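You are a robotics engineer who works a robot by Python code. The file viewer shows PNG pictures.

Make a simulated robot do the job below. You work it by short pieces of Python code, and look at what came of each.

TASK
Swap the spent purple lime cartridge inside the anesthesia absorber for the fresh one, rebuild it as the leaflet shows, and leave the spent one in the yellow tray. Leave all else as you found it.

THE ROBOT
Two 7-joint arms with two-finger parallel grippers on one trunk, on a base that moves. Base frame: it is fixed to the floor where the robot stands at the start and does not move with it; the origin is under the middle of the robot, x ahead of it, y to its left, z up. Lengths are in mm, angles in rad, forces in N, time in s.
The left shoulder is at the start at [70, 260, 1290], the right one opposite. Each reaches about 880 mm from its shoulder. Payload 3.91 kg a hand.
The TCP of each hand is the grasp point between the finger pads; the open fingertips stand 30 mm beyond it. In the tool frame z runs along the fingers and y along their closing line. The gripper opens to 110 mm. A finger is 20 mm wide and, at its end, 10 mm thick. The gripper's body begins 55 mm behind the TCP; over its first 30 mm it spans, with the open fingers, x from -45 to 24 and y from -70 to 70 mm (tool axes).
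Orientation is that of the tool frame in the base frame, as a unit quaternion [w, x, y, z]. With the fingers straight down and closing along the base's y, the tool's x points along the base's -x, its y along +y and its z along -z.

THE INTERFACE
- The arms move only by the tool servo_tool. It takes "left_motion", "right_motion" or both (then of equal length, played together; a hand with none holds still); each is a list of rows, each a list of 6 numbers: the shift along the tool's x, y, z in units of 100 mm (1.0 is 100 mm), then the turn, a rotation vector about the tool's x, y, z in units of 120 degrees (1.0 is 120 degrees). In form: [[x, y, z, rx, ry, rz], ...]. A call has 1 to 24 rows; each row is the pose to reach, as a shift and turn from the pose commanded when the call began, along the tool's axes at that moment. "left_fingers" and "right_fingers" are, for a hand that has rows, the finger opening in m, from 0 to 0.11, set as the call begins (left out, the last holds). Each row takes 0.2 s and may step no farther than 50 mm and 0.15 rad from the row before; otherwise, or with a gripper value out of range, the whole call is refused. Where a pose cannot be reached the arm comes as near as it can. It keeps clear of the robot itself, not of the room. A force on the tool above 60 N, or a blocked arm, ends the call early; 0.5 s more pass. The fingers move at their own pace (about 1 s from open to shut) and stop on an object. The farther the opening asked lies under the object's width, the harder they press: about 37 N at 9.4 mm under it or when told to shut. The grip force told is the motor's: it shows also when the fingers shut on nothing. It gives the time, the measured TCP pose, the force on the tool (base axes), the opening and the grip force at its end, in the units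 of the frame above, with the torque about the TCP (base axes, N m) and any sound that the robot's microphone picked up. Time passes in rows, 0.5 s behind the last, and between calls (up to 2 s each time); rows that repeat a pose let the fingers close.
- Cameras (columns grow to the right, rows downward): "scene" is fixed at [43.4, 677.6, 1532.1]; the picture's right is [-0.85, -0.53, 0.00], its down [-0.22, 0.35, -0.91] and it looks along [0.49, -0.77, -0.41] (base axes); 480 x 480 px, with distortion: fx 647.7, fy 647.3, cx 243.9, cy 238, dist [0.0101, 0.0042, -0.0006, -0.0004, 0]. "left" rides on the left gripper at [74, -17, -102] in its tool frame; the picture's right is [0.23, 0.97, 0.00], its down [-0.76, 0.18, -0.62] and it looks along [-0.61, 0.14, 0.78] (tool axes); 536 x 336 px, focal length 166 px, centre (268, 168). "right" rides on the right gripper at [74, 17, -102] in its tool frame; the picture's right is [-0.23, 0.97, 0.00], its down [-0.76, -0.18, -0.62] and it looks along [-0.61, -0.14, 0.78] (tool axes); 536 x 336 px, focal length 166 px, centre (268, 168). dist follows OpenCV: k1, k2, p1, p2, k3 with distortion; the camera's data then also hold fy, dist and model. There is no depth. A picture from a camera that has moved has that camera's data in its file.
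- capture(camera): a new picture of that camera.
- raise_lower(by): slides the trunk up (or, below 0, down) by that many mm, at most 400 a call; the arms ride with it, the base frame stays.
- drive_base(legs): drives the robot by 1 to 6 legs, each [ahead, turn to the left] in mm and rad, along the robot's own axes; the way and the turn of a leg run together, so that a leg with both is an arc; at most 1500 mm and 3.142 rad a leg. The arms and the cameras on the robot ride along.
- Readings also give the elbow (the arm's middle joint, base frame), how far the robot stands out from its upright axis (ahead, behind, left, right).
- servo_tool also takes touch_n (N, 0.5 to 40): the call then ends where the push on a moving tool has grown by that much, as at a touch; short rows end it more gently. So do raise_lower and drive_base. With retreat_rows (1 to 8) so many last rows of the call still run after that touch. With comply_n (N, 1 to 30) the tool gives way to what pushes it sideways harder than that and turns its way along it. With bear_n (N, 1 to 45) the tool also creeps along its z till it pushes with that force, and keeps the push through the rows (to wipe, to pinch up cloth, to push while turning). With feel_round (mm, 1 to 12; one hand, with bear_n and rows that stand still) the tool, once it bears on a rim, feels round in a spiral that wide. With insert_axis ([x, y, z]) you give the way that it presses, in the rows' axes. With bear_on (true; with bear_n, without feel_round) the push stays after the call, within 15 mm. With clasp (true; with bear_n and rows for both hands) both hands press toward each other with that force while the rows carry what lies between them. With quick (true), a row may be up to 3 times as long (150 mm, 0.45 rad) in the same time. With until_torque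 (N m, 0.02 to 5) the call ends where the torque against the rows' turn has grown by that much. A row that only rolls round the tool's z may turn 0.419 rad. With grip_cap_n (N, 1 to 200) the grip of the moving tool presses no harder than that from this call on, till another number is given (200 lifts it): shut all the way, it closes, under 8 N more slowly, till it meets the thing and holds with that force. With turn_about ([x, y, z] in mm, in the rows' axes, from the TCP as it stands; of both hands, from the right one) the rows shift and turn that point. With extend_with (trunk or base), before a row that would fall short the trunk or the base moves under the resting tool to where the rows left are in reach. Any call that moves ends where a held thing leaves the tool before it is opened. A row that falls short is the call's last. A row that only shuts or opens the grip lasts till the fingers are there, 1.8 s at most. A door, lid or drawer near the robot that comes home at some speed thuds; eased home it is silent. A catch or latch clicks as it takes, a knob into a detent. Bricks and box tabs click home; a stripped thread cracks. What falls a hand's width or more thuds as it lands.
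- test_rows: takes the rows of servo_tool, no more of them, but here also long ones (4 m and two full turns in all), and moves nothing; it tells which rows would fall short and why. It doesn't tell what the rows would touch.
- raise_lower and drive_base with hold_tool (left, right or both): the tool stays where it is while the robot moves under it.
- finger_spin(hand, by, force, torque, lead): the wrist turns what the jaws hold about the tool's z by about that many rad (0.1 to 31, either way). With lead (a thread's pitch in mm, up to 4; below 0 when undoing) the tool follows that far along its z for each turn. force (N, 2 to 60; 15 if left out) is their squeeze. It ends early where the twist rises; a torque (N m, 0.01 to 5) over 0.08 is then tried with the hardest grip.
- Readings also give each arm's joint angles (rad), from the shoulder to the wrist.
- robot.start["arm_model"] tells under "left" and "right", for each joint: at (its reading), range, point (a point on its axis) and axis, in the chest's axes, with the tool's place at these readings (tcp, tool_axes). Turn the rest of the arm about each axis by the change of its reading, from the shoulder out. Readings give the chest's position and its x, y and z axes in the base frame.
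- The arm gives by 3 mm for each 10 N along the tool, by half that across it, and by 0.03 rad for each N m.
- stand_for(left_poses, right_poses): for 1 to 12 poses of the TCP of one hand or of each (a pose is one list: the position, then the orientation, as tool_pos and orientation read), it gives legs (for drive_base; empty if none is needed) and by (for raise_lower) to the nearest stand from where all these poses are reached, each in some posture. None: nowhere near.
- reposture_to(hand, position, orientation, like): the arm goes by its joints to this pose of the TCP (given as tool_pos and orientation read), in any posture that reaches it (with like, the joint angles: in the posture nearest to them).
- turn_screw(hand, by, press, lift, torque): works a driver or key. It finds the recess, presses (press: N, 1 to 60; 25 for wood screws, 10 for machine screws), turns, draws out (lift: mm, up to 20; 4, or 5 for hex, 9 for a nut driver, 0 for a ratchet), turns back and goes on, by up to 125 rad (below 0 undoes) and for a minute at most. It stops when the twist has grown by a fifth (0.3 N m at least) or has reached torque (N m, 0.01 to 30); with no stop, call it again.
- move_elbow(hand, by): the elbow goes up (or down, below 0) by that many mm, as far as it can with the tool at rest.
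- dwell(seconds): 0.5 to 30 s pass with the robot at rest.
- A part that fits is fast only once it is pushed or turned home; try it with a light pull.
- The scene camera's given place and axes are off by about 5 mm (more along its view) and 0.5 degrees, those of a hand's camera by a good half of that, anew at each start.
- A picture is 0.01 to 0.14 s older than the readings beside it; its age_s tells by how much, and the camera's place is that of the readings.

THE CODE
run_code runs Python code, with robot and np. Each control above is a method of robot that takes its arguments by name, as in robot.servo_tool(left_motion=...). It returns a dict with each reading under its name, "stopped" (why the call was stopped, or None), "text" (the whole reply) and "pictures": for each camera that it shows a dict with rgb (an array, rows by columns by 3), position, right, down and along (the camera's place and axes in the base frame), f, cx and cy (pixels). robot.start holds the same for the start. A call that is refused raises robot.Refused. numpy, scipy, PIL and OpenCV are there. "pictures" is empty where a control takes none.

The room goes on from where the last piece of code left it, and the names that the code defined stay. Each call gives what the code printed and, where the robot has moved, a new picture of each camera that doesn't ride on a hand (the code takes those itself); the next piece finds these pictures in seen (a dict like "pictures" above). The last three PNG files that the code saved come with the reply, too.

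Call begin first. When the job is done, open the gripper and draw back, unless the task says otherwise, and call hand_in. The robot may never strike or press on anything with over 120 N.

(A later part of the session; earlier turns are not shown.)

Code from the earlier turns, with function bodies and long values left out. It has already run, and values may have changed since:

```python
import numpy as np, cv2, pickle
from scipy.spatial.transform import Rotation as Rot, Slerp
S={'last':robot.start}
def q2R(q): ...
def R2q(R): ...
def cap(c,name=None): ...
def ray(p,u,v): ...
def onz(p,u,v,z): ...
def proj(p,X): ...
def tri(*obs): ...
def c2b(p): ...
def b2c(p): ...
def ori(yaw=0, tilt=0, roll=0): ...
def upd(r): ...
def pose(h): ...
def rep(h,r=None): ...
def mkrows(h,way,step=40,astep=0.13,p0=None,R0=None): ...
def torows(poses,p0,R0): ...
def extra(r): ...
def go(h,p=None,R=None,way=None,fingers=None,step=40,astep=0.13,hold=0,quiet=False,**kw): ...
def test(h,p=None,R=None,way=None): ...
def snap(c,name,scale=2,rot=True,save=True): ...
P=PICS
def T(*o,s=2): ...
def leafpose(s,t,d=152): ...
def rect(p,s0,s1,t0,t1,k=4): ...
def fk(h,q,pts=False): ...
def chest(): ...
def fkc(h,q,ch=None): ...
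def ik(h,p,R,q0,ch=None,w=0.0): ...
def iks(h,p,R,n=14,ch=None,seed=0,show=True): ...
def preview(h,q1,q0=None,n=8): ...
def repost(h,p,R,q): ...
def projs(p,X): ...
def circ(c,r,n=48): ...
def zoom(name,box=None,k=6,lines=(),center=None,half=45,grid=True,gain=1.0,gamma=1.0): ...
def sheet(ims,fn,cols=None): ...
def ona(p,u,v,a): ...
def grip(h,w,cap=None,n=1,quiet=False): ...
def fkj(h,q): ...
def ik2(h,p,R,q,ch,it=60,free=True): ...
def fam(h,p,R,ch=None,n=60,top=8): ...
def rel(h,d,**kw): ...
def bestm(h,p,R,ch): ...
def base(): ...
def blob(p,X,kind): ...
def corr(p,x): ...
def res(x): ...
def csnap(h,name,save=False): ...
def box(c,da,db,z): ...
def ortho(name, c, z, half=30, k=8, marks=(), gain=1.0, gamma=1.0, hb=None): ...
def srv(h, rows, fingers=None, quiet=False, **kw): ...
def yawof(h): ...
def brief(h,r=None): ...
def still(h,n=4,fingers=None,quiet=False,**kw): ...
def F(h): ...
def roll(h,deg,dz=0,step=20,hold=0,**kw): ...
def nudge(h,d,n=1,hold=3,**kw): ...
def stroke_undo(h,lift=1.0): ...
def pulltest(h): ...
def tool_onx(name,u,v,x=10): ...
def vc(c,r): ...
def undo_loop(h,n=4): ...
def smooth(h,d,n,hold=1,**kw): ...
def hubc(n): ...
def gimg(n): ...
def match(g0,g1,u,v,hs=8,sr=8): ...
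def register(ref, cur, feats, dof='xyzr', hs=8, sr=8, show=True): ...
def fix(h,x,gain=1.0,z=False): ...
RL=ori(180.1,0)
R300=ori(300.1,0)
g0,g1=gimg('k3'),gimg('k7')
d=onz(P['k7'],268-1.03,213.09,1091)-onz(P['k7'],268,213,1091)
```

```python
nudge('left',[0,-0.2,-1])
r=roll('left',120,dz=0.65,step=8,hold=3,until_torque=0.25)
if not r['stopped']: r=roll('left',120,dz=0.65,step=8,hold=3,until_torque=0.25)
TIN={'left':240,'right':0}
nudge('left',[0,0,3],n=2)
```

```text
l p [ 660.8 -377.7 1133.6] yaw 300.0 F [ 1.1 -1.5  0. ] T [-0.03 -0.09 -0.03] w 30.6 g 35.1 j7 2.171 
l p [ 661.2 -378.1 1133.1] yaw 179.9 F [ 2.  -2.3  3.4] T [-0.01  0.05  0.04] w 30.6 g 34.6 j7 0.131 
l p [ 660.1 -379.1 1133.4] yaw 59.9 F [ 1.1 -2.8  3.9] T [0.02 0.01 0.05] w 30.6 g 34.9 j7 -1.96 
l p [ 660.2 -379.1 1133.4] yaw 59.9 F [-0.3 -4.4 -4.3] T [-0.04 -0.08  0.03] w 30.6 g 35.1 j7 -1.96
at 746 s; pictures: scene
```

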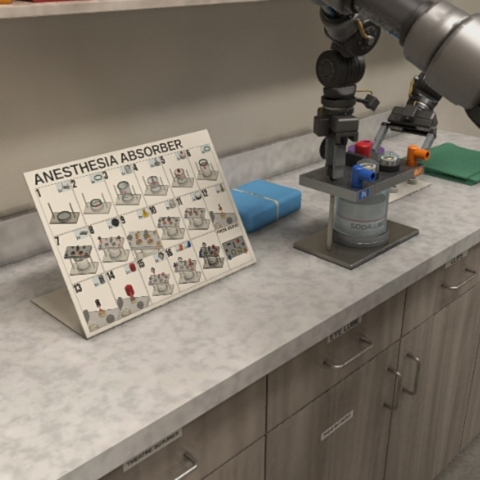

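```python
def stroke_in(h,deg=240,lim=0.2,step=10):
    f=F(h);nudge(h,[float(np.clip(f[0]*0.08,-.5,.5)),float(np.clip(f[1]*0.08,-.5,.5)),float(np.clip((f[2]-1)*0.3,-2,1))],quiet=True)
    still(h,2,41,quiet=True)
    y=yawof(h);back=float(np.round((300-y)/60)*60)
    if back:roll(h,-back,step=22,hold=1,quiet=True)
    still(h,4,0,quiet=True);still(h,2,quiet=True)
    y0=yawof(h)
    r=roll(h,deg,dz=deg/360*1.9,step=step,hold=3 if deg/step<=21 else 0,until_torque=lim)
    TIN[h]+=y0-yawof(h);print('   total',round(TIN[h]))
    return r
for i in range(4):
    r=stroke_in('left',step=12)
    if r['stopped']:break
csnap('left','k9');sheet([zoom(n,(205,135,335,245),k=4,gamma=0.7) for n in['k1','k9']],'a.png')
```

```text
l p [ 660.5 -380.4 1132.4] yaw 59.8 F [ 0.1 -2.3  3.1] T [-0.    0.06  0.  ] w 30.8 g 37.1 j7 -1.953 
   total 480
l p [ 660.6 -379.3 1130.9] yaw 59.8 F [ 1.4 -0.5 -0.1] T [-0.01 -0.12 -0.05] w 31.0 g 37.2 j7 -1.96 
   total 720
l p [ 660.5 -379.1 1130.3] yaw 59.7 F [0.3 1.1 4. ] T [ 0.02 -0.04  0.03] w 31.0 g 36.9 j7 -1.953 
   total 961
l p [ 659.8 -377.2 1130.4] yaw 60.0 F [ 1.6 -1.8  1.8] T [ 0.   -0.01 -0.02] w 30.8 g 37.2 j7 -1.957 
   total 1201
at 790 s; pictures: scene, a.png
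```

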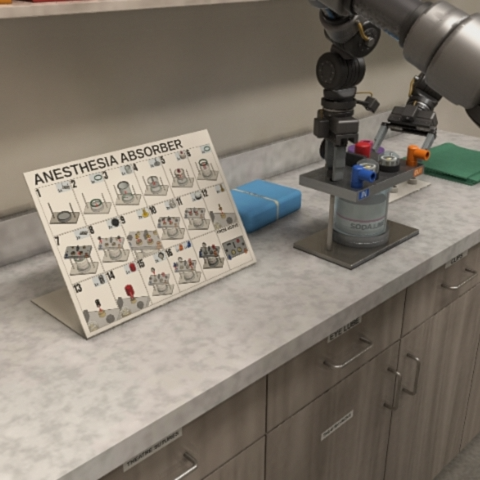

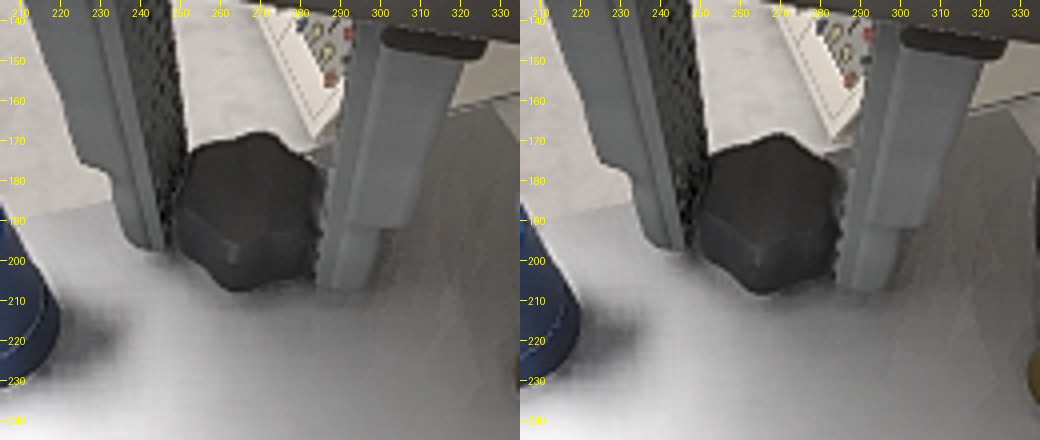

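```python
def Tz(h):return b2c(S['last'][h+'_ft_torque'])[2]
def regrip(h):
    f=F(h);nudge(h,[float(np.clip(f[0]*0.08,-.5,.5)),float(np.clip(f[1]*0.08,-.5,.5)),float(np.clip((f[2]-1)*0.3,-2,1))],quiet=True)
    still(h,2,41,quiet=True)
    y=yawof(h);back=float(np.floor((315-y)/60)*60)
    if back:roll(h,-back,step=22,hold=1,quiet=True)
    still(h,4,0,quiet=True);still(h,2,quiet=True)
def creep(h,lim,d=30,n=8,stop=0.25):
    for i in range(n):
        y0=yawof(h)
        if y0-d<35:return False
        r=roll(h,d,dz=d/360*1.8,step=5,hold=2,until_torque=stop);TIN[h]+=y0-yawof(h);print('   total',round(TIN[h]))
        if r['stopped'] or Tz(h)>lim:return True
    return False
regrip('left');done=creep('left',0.09);print(done)
```

```text
l p [ 660.1 -380.4 1129.9] yaw 269.9 F [-0.8  0.3  1.4] T [-0.01  0.01  0.06] w 31.2 g 36.9 j7 1.634 
   total 1231
l p [ 659.7 -380.3 1129.8] yaw 240.0 F [ 1.2 -1.4  0. ] T [-0.01  0.01  0.04] w 31.2 g 37.3 j7 1.127 
   total 1261
l p [ 661.1 -379.8 1129. ] yaw 209.9 F [-2.3 -2.3  0.3] T [-0.1  -0.02  0.03] w 31.2 g 37.6 j7 0.611 
   total 1291
l p [ 660.9 -379.5 1128.9] yaw 179.9 F [-2.4 -0.6  0.8] T [0.04 0.02 0.  ] w 31.2 g 37.3 j7 0.099 
   total 1321
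l p [ 659.  -377.9 1129.7] yaw 150.3 F [-1.7 -1.  -0.3] T [ 0.03 -0.02  0.03] w 31.2 g 36.8 j7 -0.4 
   total 1350
l p [ 659.3 -377.6 1129.6] yaw 119.8 F [-3.3  1.6  1.8] T [ 0.17 -0.17  0.08] w 31.1 g 37.1 j7 -0.913 
   total 1381
l p [ 660.  -377.7 1128.9] yaw 90.1 F [-2.4  2.5 -0.5] T [ 0.17 -0.23  0.06] w 31.1 g 36.3 j7 -1.428 
   total 1411
l p [ 660.4 -377.7 1128.8] yaw 60.1 F [1.5 2.  0.5] T [0.01 0.   0.01] w 31.1 g 37.4 j7 -1.951 
   total 1441
False
at 810 s; pictures: scene
```

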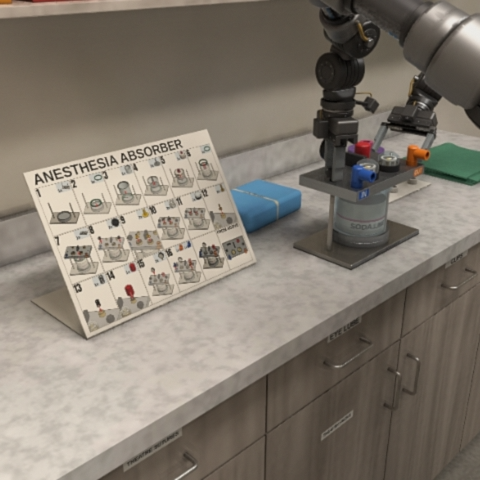

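```python
NLt=pose('left')[0].copy()
still('left',2,44,quiet=True)
nudge('left',[0,0,90],n=6,hold=0,quiet=True)
go('left',[640,-230,1220],ori(180,0),quiet=True)
RR=ori(180.1,0)
srv('right',[[0,0,-25,0],[0,0,-50,0]],quiet=True)
go('right',way=[([680,-850,1150],ori(140,10)),([581,-1040.6,1080],RR),([581,-1040.6,1000],RR)],fingers=48,step=35,hold=2,quiet=True)
go('right',[581,-1040.6,972],RR,step=8,hold=2,quiet=True)
go('right',[581,-1040.6,958.5],RR,step=4,hold=2,touch_n=3)
csnap('right','n12')
sheet([zoom(n,(225,145,315,225),k=7,gamma=0.7) for n in['n10','n12']],'a.png')
g0,g1=gimg('n10'),gimg('n12');print(match(g0,g1,268,192,24,6))
```

```text
["right joints allow a turn about the tool's z of: [4.189, -1.745]"]
right t 824.9 p [  579.8 -1040.6   957.9] z [-0.002 -0.    -1.   ] y [-0. -1.  0.] F [ 0.1 -0.1  0.2] T [ 0.04 -0.01  0.04] w 47.6 g 0.2 | stop: None
   err 1.3 mm 0.003 rad q [ 1.62  1.24 -2.17  1.59 -1.02  0.   -1.23]
(np.float64(0.6585218012332916), np.float64(-0.6924844086170197), np.float32(0.91774714))
at 825 s; pictures: scene, a.png
```

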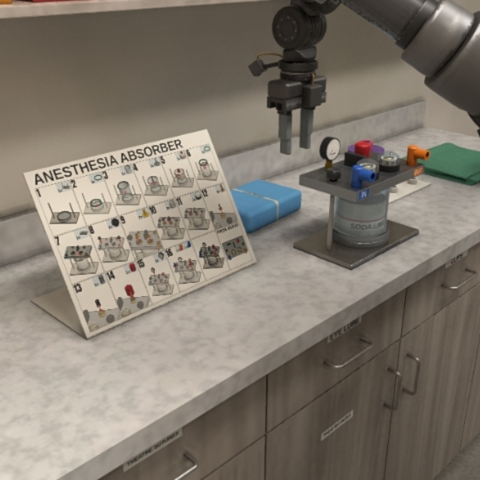

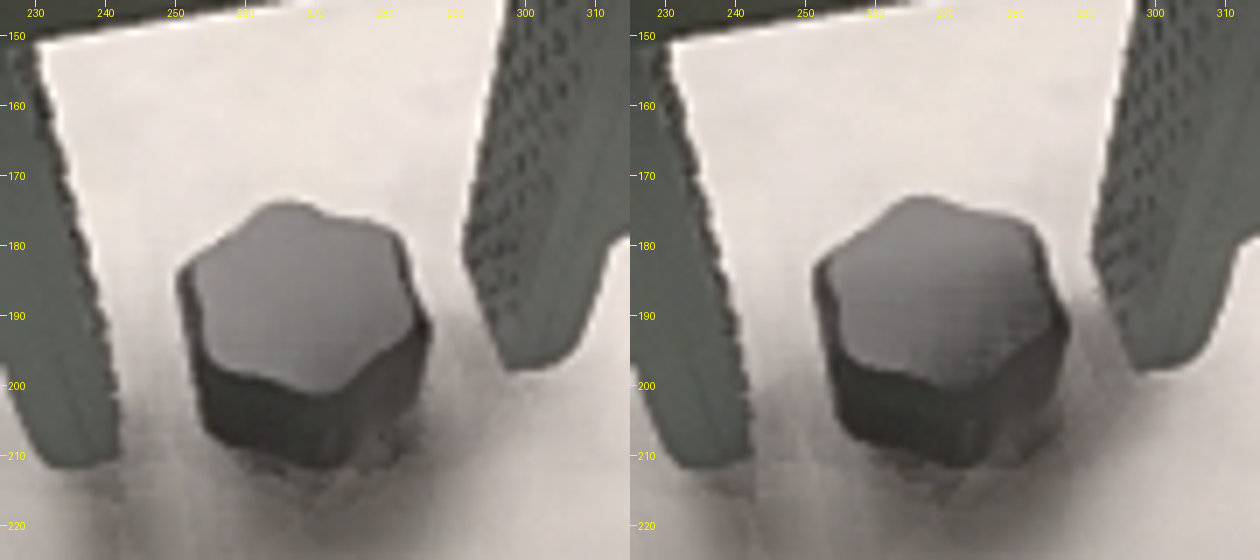

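```python
still('right',4,0,grip_cap_n=12,quiet=True);still('right',4,0,grip_cap_n=200)
nudge('right',[0,0,30],n=4,hold=0)
go('right',way=[([600,-1000,1150],RR),([650,-780,1210],ori(250,0)),([661.8,-594.4,1215],R300)],step=35,hold=1,quiet=True)
go('right',[661.8,-594.4,1178],R300,step=15,hold=2,quiet=True)
go('right',[661.8,-594.4,1166],R300,step=5,hold=3)
csnap('right','n13')
sheet([zoom(n,(190,130,370,290),k=4,gamma=0.7) for n in['n9','n13']],'a.png')
g0,g1=gimg('n9'),gimg('n13');mn=match(g0,g1,268,192,20,5);ms=match(g0,g1,269,217,4,5);print('nut',mn,'stud',ms)
```

```text
r p [  579.7 -1040.3   958.1] yaw 180.0 F [-0.2 -0.3  0.9] T [-0.01 -0.    0.  ] w 31.0 g 34.8 j7 -1.23 
r p [  579.7 -1039.2   989.1] yaw 180.0 F [0.1 1.6 0.5] T [ 0.01 -0.03  0.  ] w 31.0 g 35.1 j7 -1.223 
   ["right joints allow a turn about the tool's z of: [5.061, -0.873]"]
right t 837.3 p [ 662.2 -592.6 1165.5] z [-0.003  0.008 -1.   ] y [0.867 0.499 0.001] F [-0.1 -0.6 -0.6] T [-0.01 -0.   -0.03] w 30.4 g 33.1 | stop: None
   err 1.9 mm 0.009 rad q [ 2.04  0.27 -2.04  1.89 -1.11  0.33 -2.09]
nut (np.float64(0.19509953260421753), np.float64(-0.5853308439254761), np.float32(0.7931815)) stud (np.float64(-0.10770092904567719), np.float64(-0.737017035484314), np.float32(0.802718))
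at 837 s; pictures: scene, a.png
```

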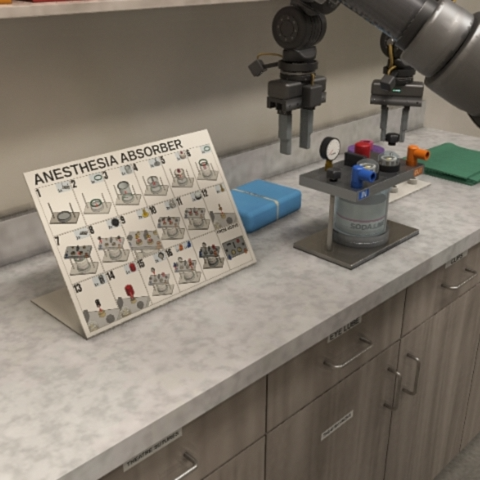

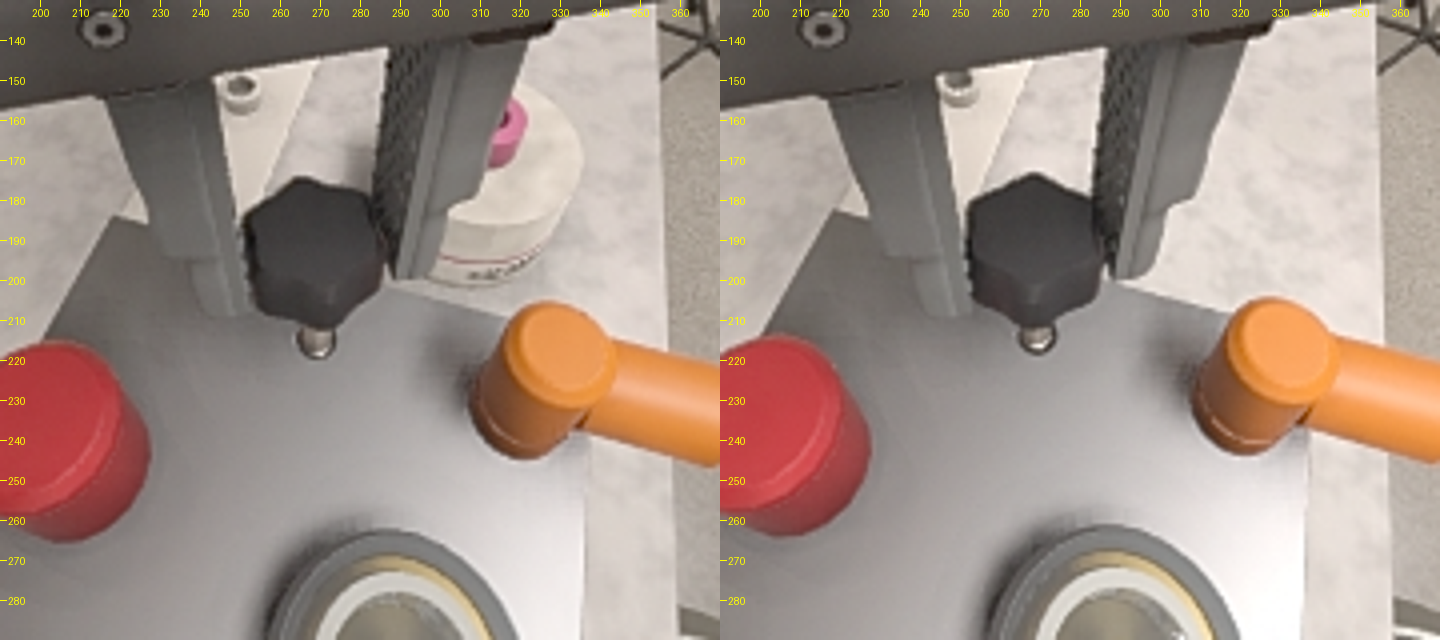

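```python
p,R=pose('right');rv=Rot.from_matrix(R300@R.T).as_rotvec();print(rv)
x=np.r_[0.2,0.8,8,-rv*0.7];fix('right',x,1.0,z=True)
r=nudge('right',[0,0,-27],n=18,hold=0,touch_n=3)
still('right',3)
csnap('right','n14');sheet([zoom(n,(190,130,370,290),k=4,gamma=0.7) for n in['nutR_held','n14']],'a.png')
```

```text
[-0.008 -0.003  0.003]
r p [ 661.1 -595.  1156.8] yaw 300.0 F [-0.1  0.4 -0.5] T [-0.01 -0.01  0.03] w 30.4 g 32.1 j7 -2.087 
r p [ 661.8 -592.2 1145.2] yaw 300.0 F [-1.  -0.9  0.4] T [-0.02 -0.    0.02] w 30.4 g 32.2 j7 -2.086 ["stopped in row 10 (right hand): the force on the tool changed by as much as was asked; the commanded pose now lies on the row's line, as far along as the tool got"]
r p [ 661.8 -592.1 1145.2] yaw 300.0 F [-0.3 -0.1 -0.8] T [-0.04  0.    0.01] w 30.4 g 32.5 j7 -2.086
at 841 s; pictures: scene, a.png
```

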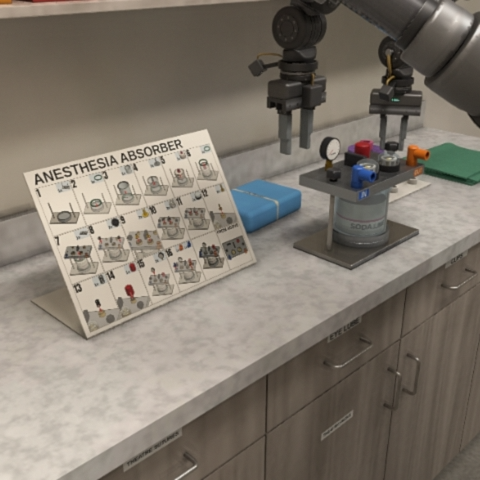

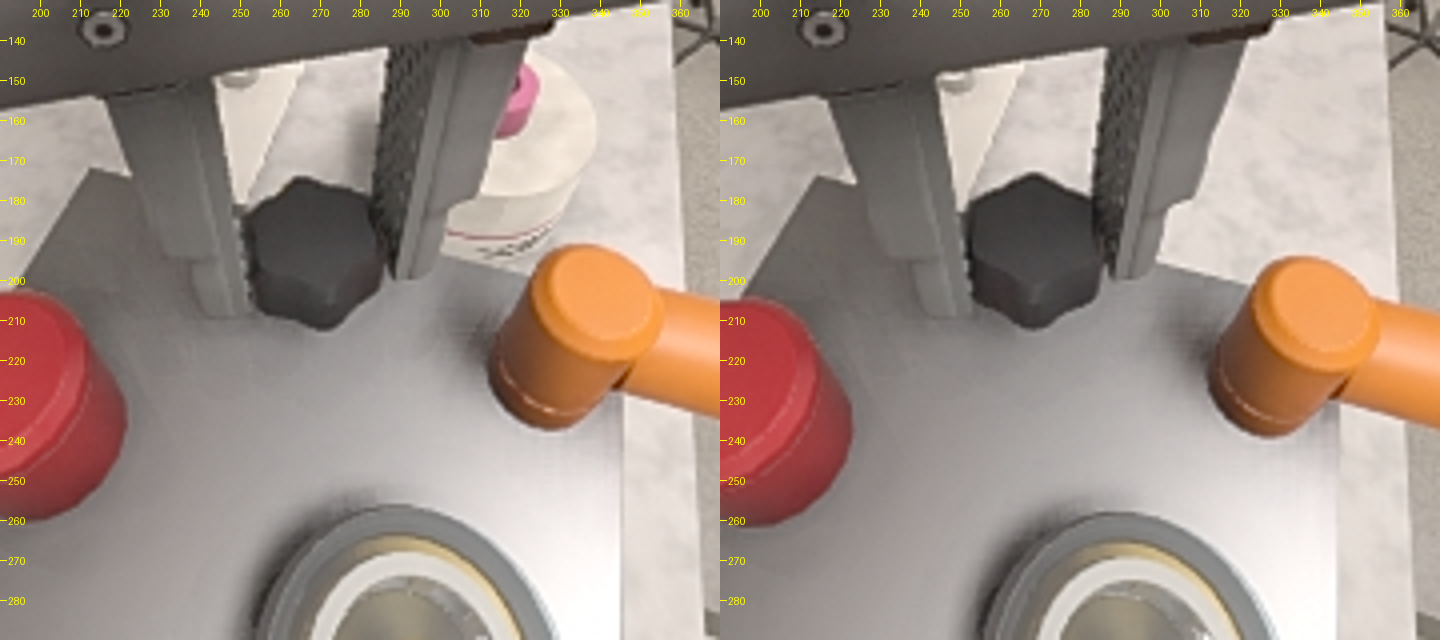

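```python
FT=[(213,173,1090),(330,235,1092),(335,192,1133),(321,205,1133),(220,230,1092),(200,204,1128),(290,257,1100),(345,290,1090),(262,285,1100),(320,275,1100),(198,258,1092)]
x=register('nutR_held','n14',FT)
x=register('n9','n13',[(218,185,1090),(322,243,1092),(327,207,1133),(312,218,1133),(226,240,1092),(205,216,1128),(288,263,1100),(262,288,1100),(316,278,1100),(207,264,1092),(269,217,1091)])
def nutc(n):
    p=P[n];g=p['rgb'].mean(2);return g
sheet([zoom(n,(240,165,300,225),k=10,gamma=0.6) for n in['nutR_held','n14','n8']],'a.png')
```

```text
n 11 shift [ 1.04 -0.08  3.62] rot deg [0.01 0.15 0.03] res [0.1 0.1 0.4 0.1 0.4 1.3 1.6 0.2 1.3 0.1 0.1]
n 11 shift [ 0.06  0.45 -1.66] rot deg [0.04 0.03 0.14] res [0.3 0.3 0.1 0.4 0.2 0.  0.5 0.4 0.9 0.3 0.5]
at 841 s; pictures: a.png
```

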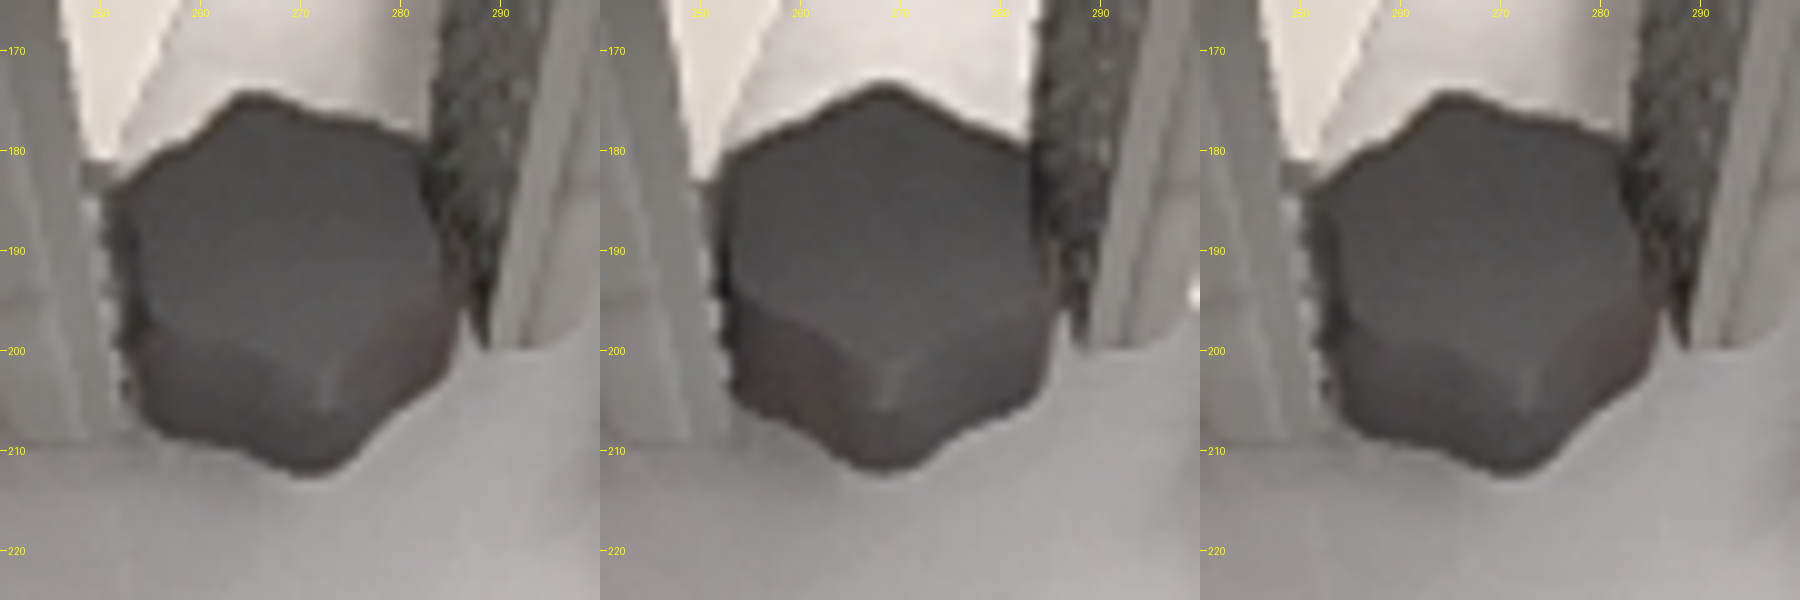

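```python
nudge('right',[0,0,-1.5],n=2,hold=5)
nudge('right',[0,0,-1.0],n=2,hold=5)
```

```text
r p [ 661.8 -592.2 1145.1] yaw 300.0 F [-0.  -0.7  2.6] T [-0.02 -0.   -0.02] w 30.4 g 31.9 j7 -2.086 
r p [ 661.8 -594.1 1141.9] yaw 300.0 F [-0.8 -0.6  0.1] T [ 0.01  0.02 -0.03] w 30.4 g 33.3 j7 -2.086
at 844 s; pictures: scene
```

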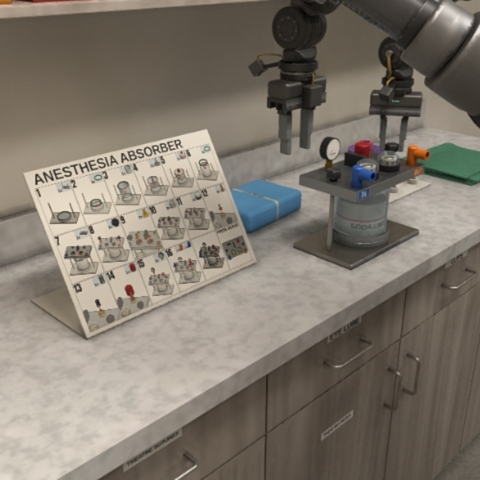

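```python
for i in range(8):
    f=F('right');d=[float(np.clip(f[k]*0.12,-.4,.4)) if abs(f[k])>1.2 else 0 for k in(0,1)]
    nudge('right',d+[-1.5],n=2,hold=3)
    if F('right')[2]>3.5:break
csnap('right','n15');x=register('nutR_held','n15',FT)
zoom('n15',(240,165,300,225),k=8,gamma=0.6).save('a.png')
```

```text
r p [ 661.7 -594.2 1141.9] yaw 300.0 F [ 0.6 -0.8  0.3] T [-0.04  0.02  0.02] w 30.4 g 32.2 j7 -2.087 
r p [ 661.3 -595.3 1140.1] yaw 300.0 F [-0.4 -0.5  0.8] T [-0.03 -0.01  0.  ] w 30.4 g 32.6 j7 -2.087 
r p [ 662.7 -595.  1137.6] yaw 300.0 F [-0.6  0.5 -0.4] T [ 0.02 -0.01 -0.02] w 30.4 g 32.4 j7 -2.087 
r p [ 661.2 -595.7 1137.1] yaw 300.0 F [-1.1 -0.6  0. ] T [-0.02  0.05 -0.01] w 30.4 g 32.5 j7 -2.087 
r p [ 662.2 -594.8 1135.9] yaw 299.8 F [-0.1 -1.4  0.2] T [-0.02 -0.    0.02] w 30.4 g 32.4 j7 -2.084 
r p [ 662.2 -594.8 1135.9] yaw 300.0 F [-0.5 -1.3  2.1] T [-0.05  0.01  0.03] w 30.4 g 31.8 j7 -2.086 
r p [ 662.2 -594.8 1135.8] yaw 299.8 F [-0.  -1.3  7.8] T [-0.05  0.02 -0.03] w 30.4 g 32.3 j7 -2.086 
n 11 shift [ 0.57 -0.84 -5.23] rot deg [0.02 0.03 0.16] res [0.3 0.2 0.2 0.  0.5 0.1 2.  2.7 0.1 0.2 0.4]
at 852 s; pictures: scene, a.png
```

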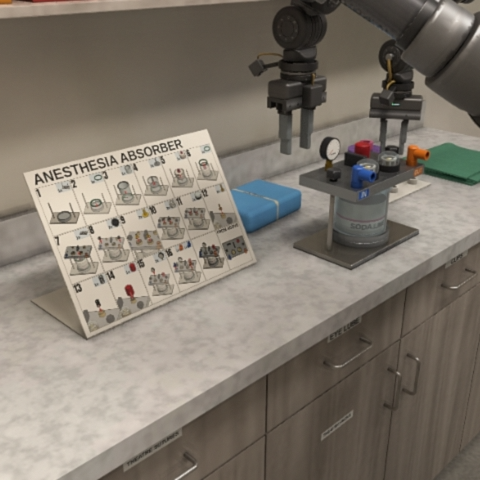

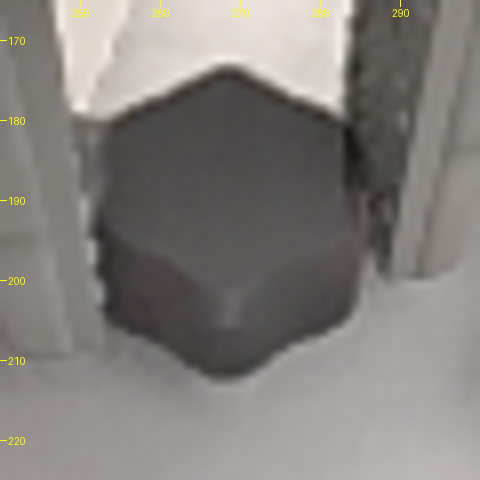

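```python
nudge('right',[0,0,1])
r=roll('right',120,dz=0.65,step=8,hold=3,until_torque=0.25)
if not r['stopped']: r=roll('right',120,dz=0.65,step=8,hold=3,until_torque=0.25)
TIN['right']=240
nudge('right',[0,0,3.5],n=2)
```

```text
r p [ 662.2 -594.8 1135.9] yaw 299.9 F [-0.6 -2.   4.9] T [-0.04  0.02 -0.05] w 30.4 g 32.6 j7 -2.086 
r p [ 660.4 -594.3 1134.8] yaw 180.3 F [-0.3 -0.5  7.7] T [-0.02  0.05  0.01] w 30.4 g 32.2 j7 -0.028 
r p [ 660.8 -595.2 1135.6] yaw 60.6 F [1.6 0.4 8.3] T [-0.06  0.05  0.01] w 30.4 g 32.3 j7 2.066 
r p [ 660.8 -595.2 1135.6] yaw 60.5 F [2.2 1.7 0.5] T [ 0.04 -0.03  0.04] w 30.4 g 32.5 j7 2.07
at 862 s; pictures: scene
```

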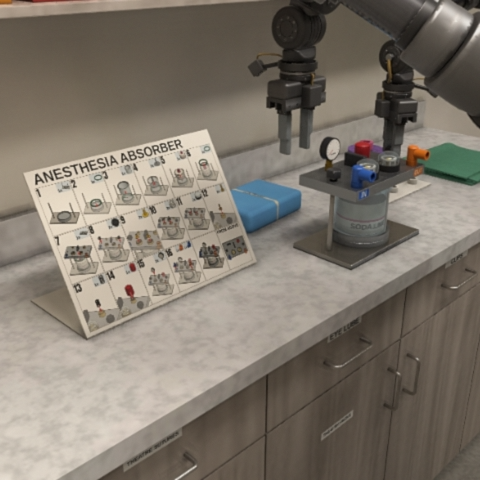

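```python
nudge('right',[0,0,2],n=2,hold=4)
```

```text
r p [ 660.8 -595.2 1135.6] yaw 60.5 F [-0.6  2.9 -4.1] T [ 0.05 -0.02 -0.02] w 30.4 g 32.7 j7 2.068
at 863 s; pictures: scene
```

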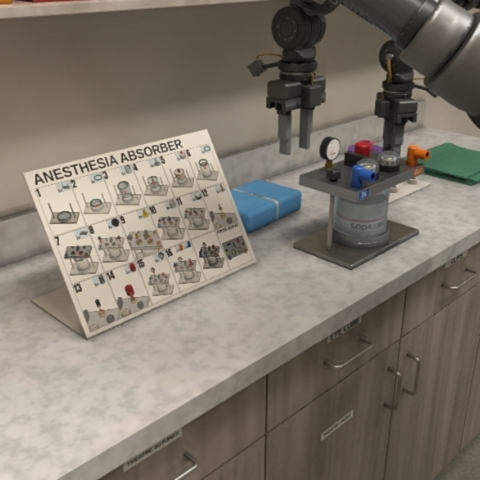

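```python
for i in range(4):
    r=stroke_in('right',step=12)
    if r['stopped']:break
csnap('right','n16');sheet([zoom(n,(205,135,335,245),k=4,gamma=0.7) for n in['n6','n16']],'a.png')
if not r['stopped']:
    regrip('right');done=creep('right',0.12);print(done)
```

```text
r p [ 661.7 -593.8 1135. ] yaw 59.8 F [-2.3  2.  -0.4] T [ 0.03 -0.    0.  ] w 30.2 g 37.0 j7 2.082 
   total 480
r p [ 662.6 -594.7 1132.5] yaw 60.0 F [1.  1.3 0.4] T [ 0.22 -0.11 -0.03] w 30.3 g 37.4 j7 2.073 
   total 721
r p [ 660.5 -593.1 1132.6] yaw 60.1 F [-0.   3.2  2.1] T [ 0.14 -0.17  0.03] w 30.2 g 37.0 j7 2.075 
   total 961
r p [ 660.8 -594.6 1130.3] yaw 60.0 F [-0.9 -0.6  0. ] T [ 0.02  0.01 -0.02] w 30.3 g 36.7 j7 2.08 
   total 1201
r p [ 661.8 -594.1 1130. ] yaw 270.0 F [-0.8 -0.1  0.1] T [ 0.   -0.01  0.03] w 30.3 g 36.8 j7 -1.543 
   total 1231
r p [ 661.9 -594.1 1129.9] yaw 240.1 F [-0.2 -0.4  1.1] T [0.17 0.22 0.01] w 30.3 g 37.3 j7 -1.033 
   total 1261
r p [ 661.9 -594.2 1129.8] yaw 210.1 F [ 0.4 -1.   0.7] T [0.19 0.21 0.03] w 30.3 g 36.8 j7 -0.527 
   total 1291
r p [ 661.9 -594.3 1129.7] yaw 180.1 F [ 0.2 -0.8  1.1] T [0.19 0.16 0.03] w 30.3 g 37.4 j7 -0.01 
   total 1321
r p [ 661.7 -594.3 1129.6] yaw 150.1 F [-0.6 -0.9 -0.4] T [ 0.31 -0.03  0.  ] w 30.3 g 36.8 j7 0.508 
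   total 1351
r p [ 661.6 -594.3 1129.6] yaw 120.2 F [-2.1 -0.8  0. ] T [ 0.23 -0.24  0.05] w 30.3 g 36.8 j7 1.021 
   total 1381
r p [ 661.8 -595.4 1128.8] yaw 90.2 F [-1.8 -0.7  1.5] T [ 0.13 -0.23  0.11] w 30.3 g 36.3 j7 1.552 
   total 1411
r p [ 661.8 -595.4 1128.7] yaw 60.2 F [-1.2 -1.6  0.3] T [-0.19 -0.21  0.08] w 30.3 g 37.1 j7 2.077 
   total 1441
False
at 927 s; pictures: scene, a.png
```

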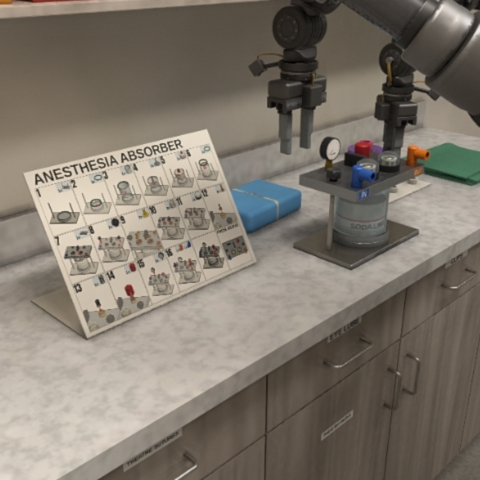

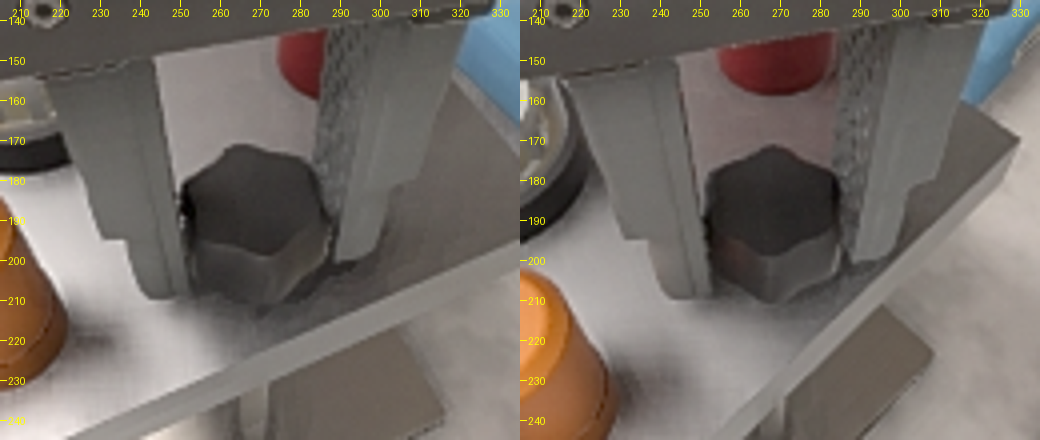

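```python
regrip('right');done=creep('right',0.22,d=20,n=12,stop=0.25);print(done)
csnap('right','n17');zoom('n17',(205,135,335,245),k=4,gamma=0.7).save('a.png')
```

```text
r p [ 661.5 -595.3 1129.3] yaw 280.4 F [-0.2  0.4 -0.9] T [-0.03 -0.01  0.1 ] w 30.2 g 37.3 j7 -1.71 
   total 1461
r p [ 661.5 -595.3 1129.3] yaw 260.2 F [-1.5 -0.2  0.2] T [ 0.08 -0.    0.09] w 30.2 g 36.7 j7 -1.37 
   total 1481
r p [ 661.4 -595.4 1129.2] yaw 240.3 F [-2.  -1.2  0.5] T [0.19 0.19 0.13] w 30.2 g 36.5 j7 -1.035 
   total 1501
r p [ 661.3 -595.3 1129.2] yaw 220.1 F [-1.6 -1.5  0. ] T [0.18 0.19 0.14] w 30.2 g 36.9 j7 -0.689 
   total 1521
r p [ 661.3 -595.3 1129.1] yaw 200.2 F [-0.1 -1.2  1.9] T [0.29 0.17 0.15] w 30.2 g 37.0 j7 -0.354 
   total 1541
r p [ 661.5 -595.2 1129. ] yaw 182.1 F [-1.5  0.8  0.7] T [-0.06 -0.02 -0.12] w 30.2 g 36.2 j7 -0.04 ['stopped in row 6 (right hand): the torque grew by the amount asked; the commanded pose is now the measured one']
   total 1559
True
at 941 s; pictures: scene, a.png
```

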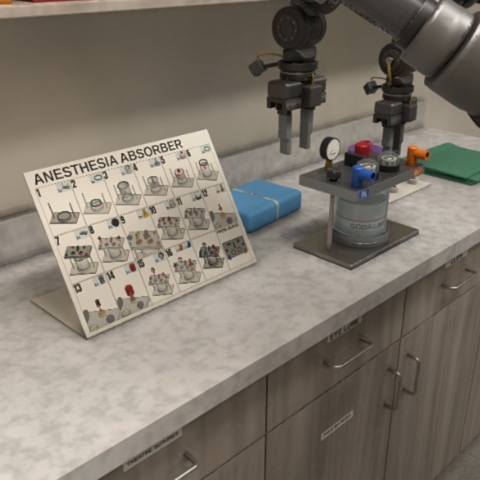

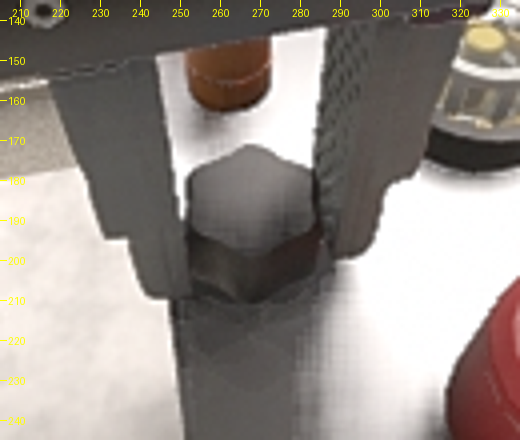

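```python
for i in range(3):
    r=roll('right',1.2,step=0.6,hold=3,until_torque=0.45)
    if r['stopped'] or Tz('right')>0.3:break
csnap('right','n18');sheet([zoom(n,(225,145,315,225),k=6,gamma=0.7) for n in['n17','n18']],'a.png')
```

```text
r p [ 661.5 -595.2 1129. ] yaw 181.6 F [ 0.4 -0.1  0.1] T [ 0.03 -0.    0.28] w 30.2 g 37.1 j7 -0.033 
r p [ 661.4 -595.1 1129. ] yaw 181.5 F [ 2.  -1.7  1. ] T [-0.04 -0.01  0.11] w 30.2 g 37.5 j7 -0.028 ['stopped in row 4 (right hand): the torque grew by the amount asked; the commanded pose is now the measured one']
at 944 s; pictures: scene, a.png
```

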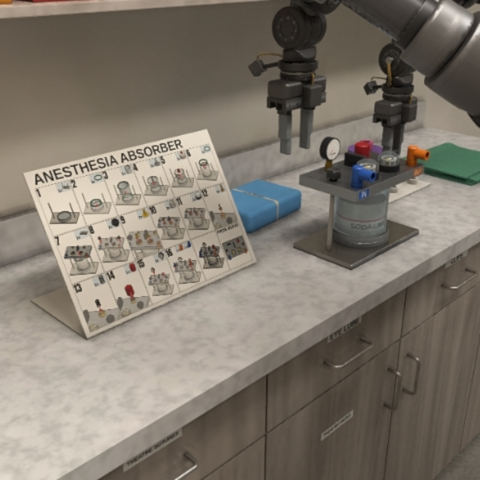

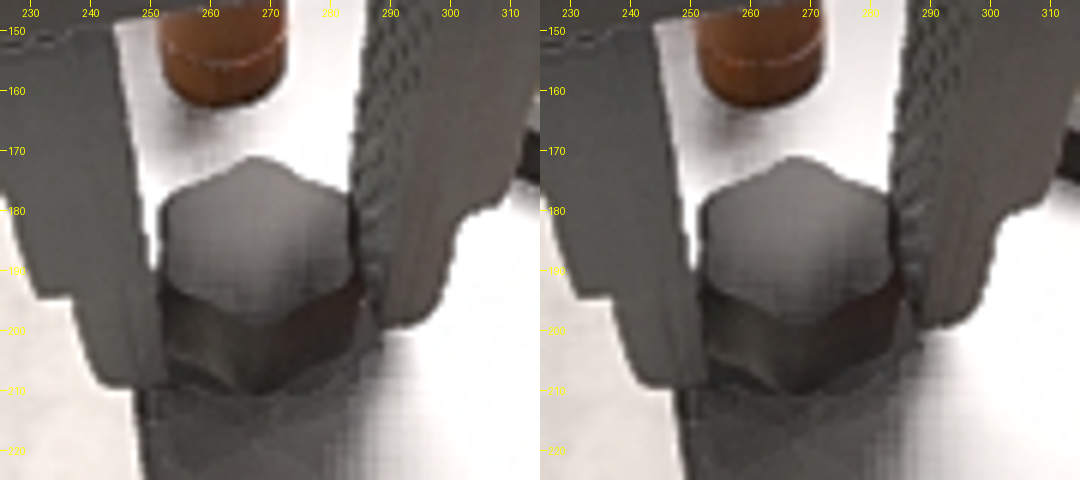

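```python
still('right',2,44)
nudge('right',[0,0,90],n=6,hold=0,quiet=True)
go('right',[660,-780,1220],ori(180,0),quiet=True)
go('left',way=[([650,-320,1220],ori(260,0)),([660.3,-378.8,1215],R300),([660.3,-378.8,1160],R300)],fingers=43,step=25,hold=2,quiet=True)
go('left',[660.3,-378.8,1140],R300,step=8,hold=2,quiet=True)
go('left',[660.3,-378.8,1128.5],R300,step=4,hold=2,touch_n=3)
still('left',4,0,grip_cap_n=12,quiet=True);still('left',4)
f=F('left');nudge('left',[float(np.clip(f[0]*0.15,-1,1)),float(np.clip(f[1]*0.15,-1,1)),0])
still('left',2,41,quiet=True)
still('left',4,0,grip_cap_n=200)
csnap('left','k10');zoom('k10',(205,135,335,245),k=4,gamma=0.7).save('a.png')
done=creep('left',0.22,d=20,n=12,stop=0.25);print(done)
```

```text
r p [ 661.1 -595.1 1127.4] yaw 181.6 F [-1.1  0.3  0.1] T [ 0.   -0.01  0.  ] w 44.4 g 0.1 j7 -0.026 
   ["left joints allow a turn about the tool's z of: [5.236, -0.873]"]
left t 955.8 p [ 660.8 -380.1 1128.9] z [-0.001 -0.002 -1.   ] y [ 0.865  0.501 -0.002] F [0.5 0.1 0.6] T [-0.    0.01 -0.03] w 44.0 g 0.1 | stop: None
   err 1.5 mm 0.002 rad q [ 1.92  0.2  -1.97  1.84 -1.17  0.24  2.16]
l p [ 661.2 -380.2 1129.9] yaw 300.1 F [-1.  -0.6  0.4] T [ 0.03 -0.02  0.  ] w 31.4 g 9.4 j7 2.157 
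l p [ 661.2 -380.2 1129.9] yaw 300.1 F [-0.2  0.1  0.4] T [-0.    0.01 -0.03] w 31.4 g 10.1 j7 2.157 
l p [ 660.6 -379.5 1130.5] yaw 300.1 F [-0.1  0.3  0.8] T [-0.03  0.   -0.02] w 30.8 g 36.9 j7 2.159 
l p [ 660.5 -379.6 1130.5] yaw 280.4 F [0.6 0.1 2.8] T [-0.01 -0.03  0.2 ] w 30.8 g 37.5 j7 1.826 
   total 1460
l p [ 660.3 -379.5 1130.4] yaw 260.4 F [ 1.8 -1.1  3.9] T [-0.02  0.03  0.16] w 30.8 g 36.9 j7 1.485 
   total 1480
l p [ 659.4 -380.1 1130.2] yaw 240.4 F [0.3 0.6 3.2] T [0.04 0.1  0.22] w 30.8 g 36.9 j7 1.148 
   total 1500
l p [ 659.6 -379.8 1130. ] yaw 220.1 F [-0.4  0.6  4.9] T [0.02 0.   0.13] w 30.2 g 37.5 j7 0.803 
   total 1521
l p [ 659.4 -379.8 1129.9] yaw 200.3 F [-1.   0.7  3.4] T [0.01 0.01 0.2 ] w 30.1 g 36.7 j7 0.469 
   total 1540
l p [ 659.4 -379.7 1129.9] yaw 180.2 F [-0.8 -0.2  3.4] T [-0.    0.02  0.23] w 30.1 g 36.4 j7 0.133 
   total 1561
True
at 972 s; pictures: scene, a.png
```

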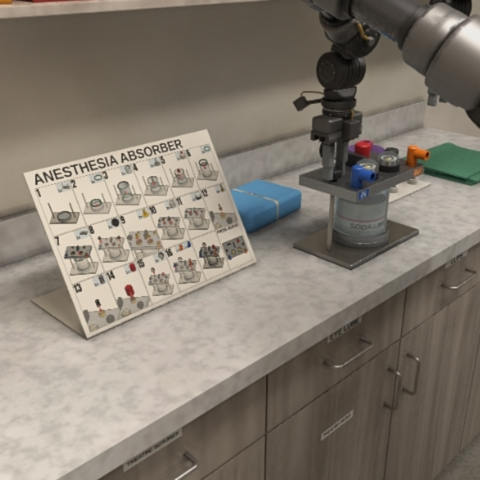

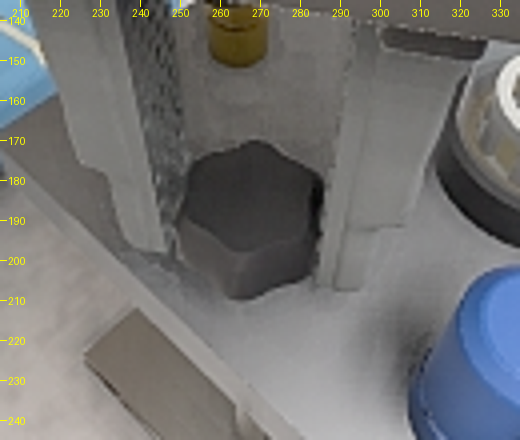

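```python
csnap('left','k11');ns=['k10','k11']
for i in range(4):
    y0=yawof('left');r=roll('left',8,step=2,hold=3,until_torque=0.25);TIN['left']+=y0-yawof('left')
    csnap('left','k12_%d'%i);ns.append('k12_%d'%i)
    if r['stopped'] or Tz('left')>0.35:break
sheet([zoom(n,(225,145,315,225),k=5,gamma=0.6) for n in ns],'a.png',3)
```

```text
l p [ 659.4 -379.6 1129.8] yaw 172.3 F [ 0.1 -0.5  3.5] T [ 0.06 -0.02  0.19] w 30.1 g 37.0 j7 -0.003 
l p [ 659.4 -379.6 1129.8] yaw 164.1 F [2.9 1.9 4. ] T [ 0.09 -0.07  0.14] w 30.2 g 37.0 j7 -0.141 
l p [ 659.5 -379.6 1129.8] yaw 156.5 F [-0.1 -0.4  3.3] T [ 0.09 -0.01  0.17] w 30.2 g 36.9 j7 -0.278 
l p [ 659.5 -379.6 1129.8] yaw 148.3 F [-0.1  0.6  2.4] T [ 0.1  -0.02  0.2 ] w 30.2 g 37.2 j7 -0.41
at 980 s; pictures: scene, a.png
```

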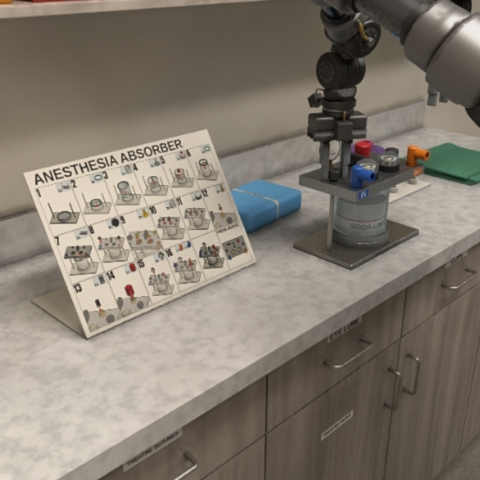

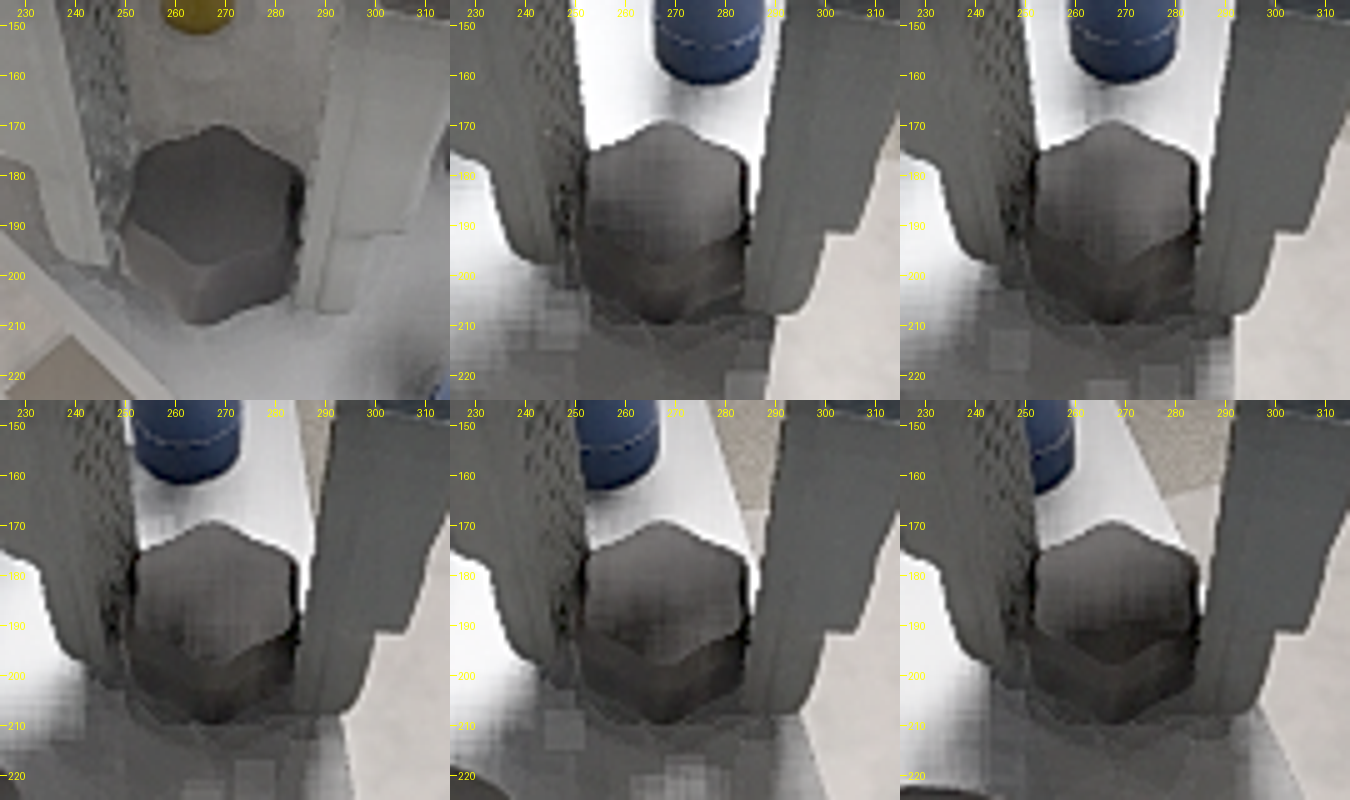

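```python
ns=[]
for i in range(9):
    y0=yawof('left');r=roll('left',11,dz=0.03,step=2.2,hold=2,until_torque=0.25);TIN['left']+=y0-yawof('left')
    csnap('left','k13_%d'%i);ns.append('k13_%d'%i)
    if r['stopped'] or Tz('left')>0.35:break
print(TIN)
sheet([zoom(n,(225,145,315,225),k=4,gamma=0.6) for n in ns],'a.png',3)
```

```text
l p [ 659.5 -379.6 1129.7] yaw 137.6 F [-2.   2.2  3.6] T [0.02 0.01 0.22] w 30.2 g 36.6 j7 -0.606 
l p [ 661.8 -377.7 1128.8] yaw 129.6 F [-0.2  2.   0.6] T [ 0.02 -0.01 -0.12] w 30.2 g 36.9 j7 -0.742 ['stopped in row 5 (left hand): the torque grew by the amount asked; the commanded pose is now the measured one']
{'left': np.float64(1611.0562476856512), 'right': np.float64(1559.4687518134895)}
at 984 s; pictures: scene, a.png
```

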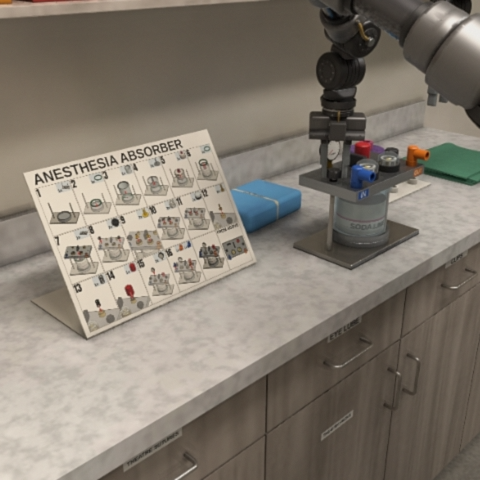

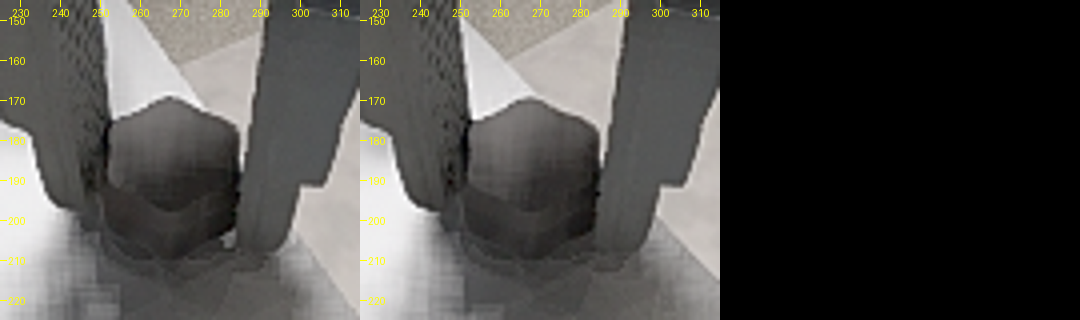

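```python
for i in range(3):
    r=roll('left',1.2,step=0.6,hold=3,until_torque=0.45)
    if r['stopped'] or Tz('left')>0.3:break
still('left',2,44)
nudge('left',[0,0,95],n=6,hold=0,quiet=True)
go('left',[640,-200,1250],ori(180,0),quiet=True)
go('right',way=[([680,-760,1200],ori(90,10)),([680,-720,1120],ori(90,45))],fingers=110,quiet=True,hold=1);csnap('right','z1')
go('right',[715,-680,1040],ori(95,50),step=25,quiet=True,hold=1);csnap('right','z2')
sheet([zoom('rs1',(190,140,310,270),k=5),zoom('z1',(190,140,310,270),k=5),zoom('rs2',(180,140,300,270),k=5),zoom('z2',(180,140,300,270),k=5)],'a.png',2)
go('right',way=[([690,-720,1150],ori(95,35)),([663.6,-640,1220],ori(120,0)),([660,-510,1220],ori(180,0))],quiet=True,hold=1);csnap('right','z3')
sheet([ortho(n,[662,-487],1100,100,3,hb=150) for n in['rb','z3']],'b.png',1)
```

```text
l p [ 661.8 -377.7 1128.8] yaw 129.4 F [0.7 1.8 0.6] T [ 0.02 -0.04  0.18] w 30.2 g 37.2 j7 -0.744 
l p [ 662.  -377.8 1128.8] yaw 128.7 F [-0.1  0.3  0. ] T [-0.01 -0.03  0.53] w 30.2 g 37.2 j7 -0.756 
l p [ 661.6 -377.6 1128.4] yaw 127.7 F [-0.1 -0.6 -0.2] T [ 0.01  0.01 -0.04] w 44.0 g 0.0 j7 -0.771 
left t 992.5 p [ 637.6 -196.6 1245.4] z [ 0.    -0.004 -1.   ] y [-0.002 -1.     0.004] F [-0.2  0.1  0.5] T [-0.02  0.01  0.03] w 44.0 g 0.1 | stop: None
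   err 6.2 mm 0.005 rad q [ 2.35  0.62 -2.19  2.07 -1.17  0.48 -0.21]
at 1002 s; pictures: scene, a.png, b.png
```

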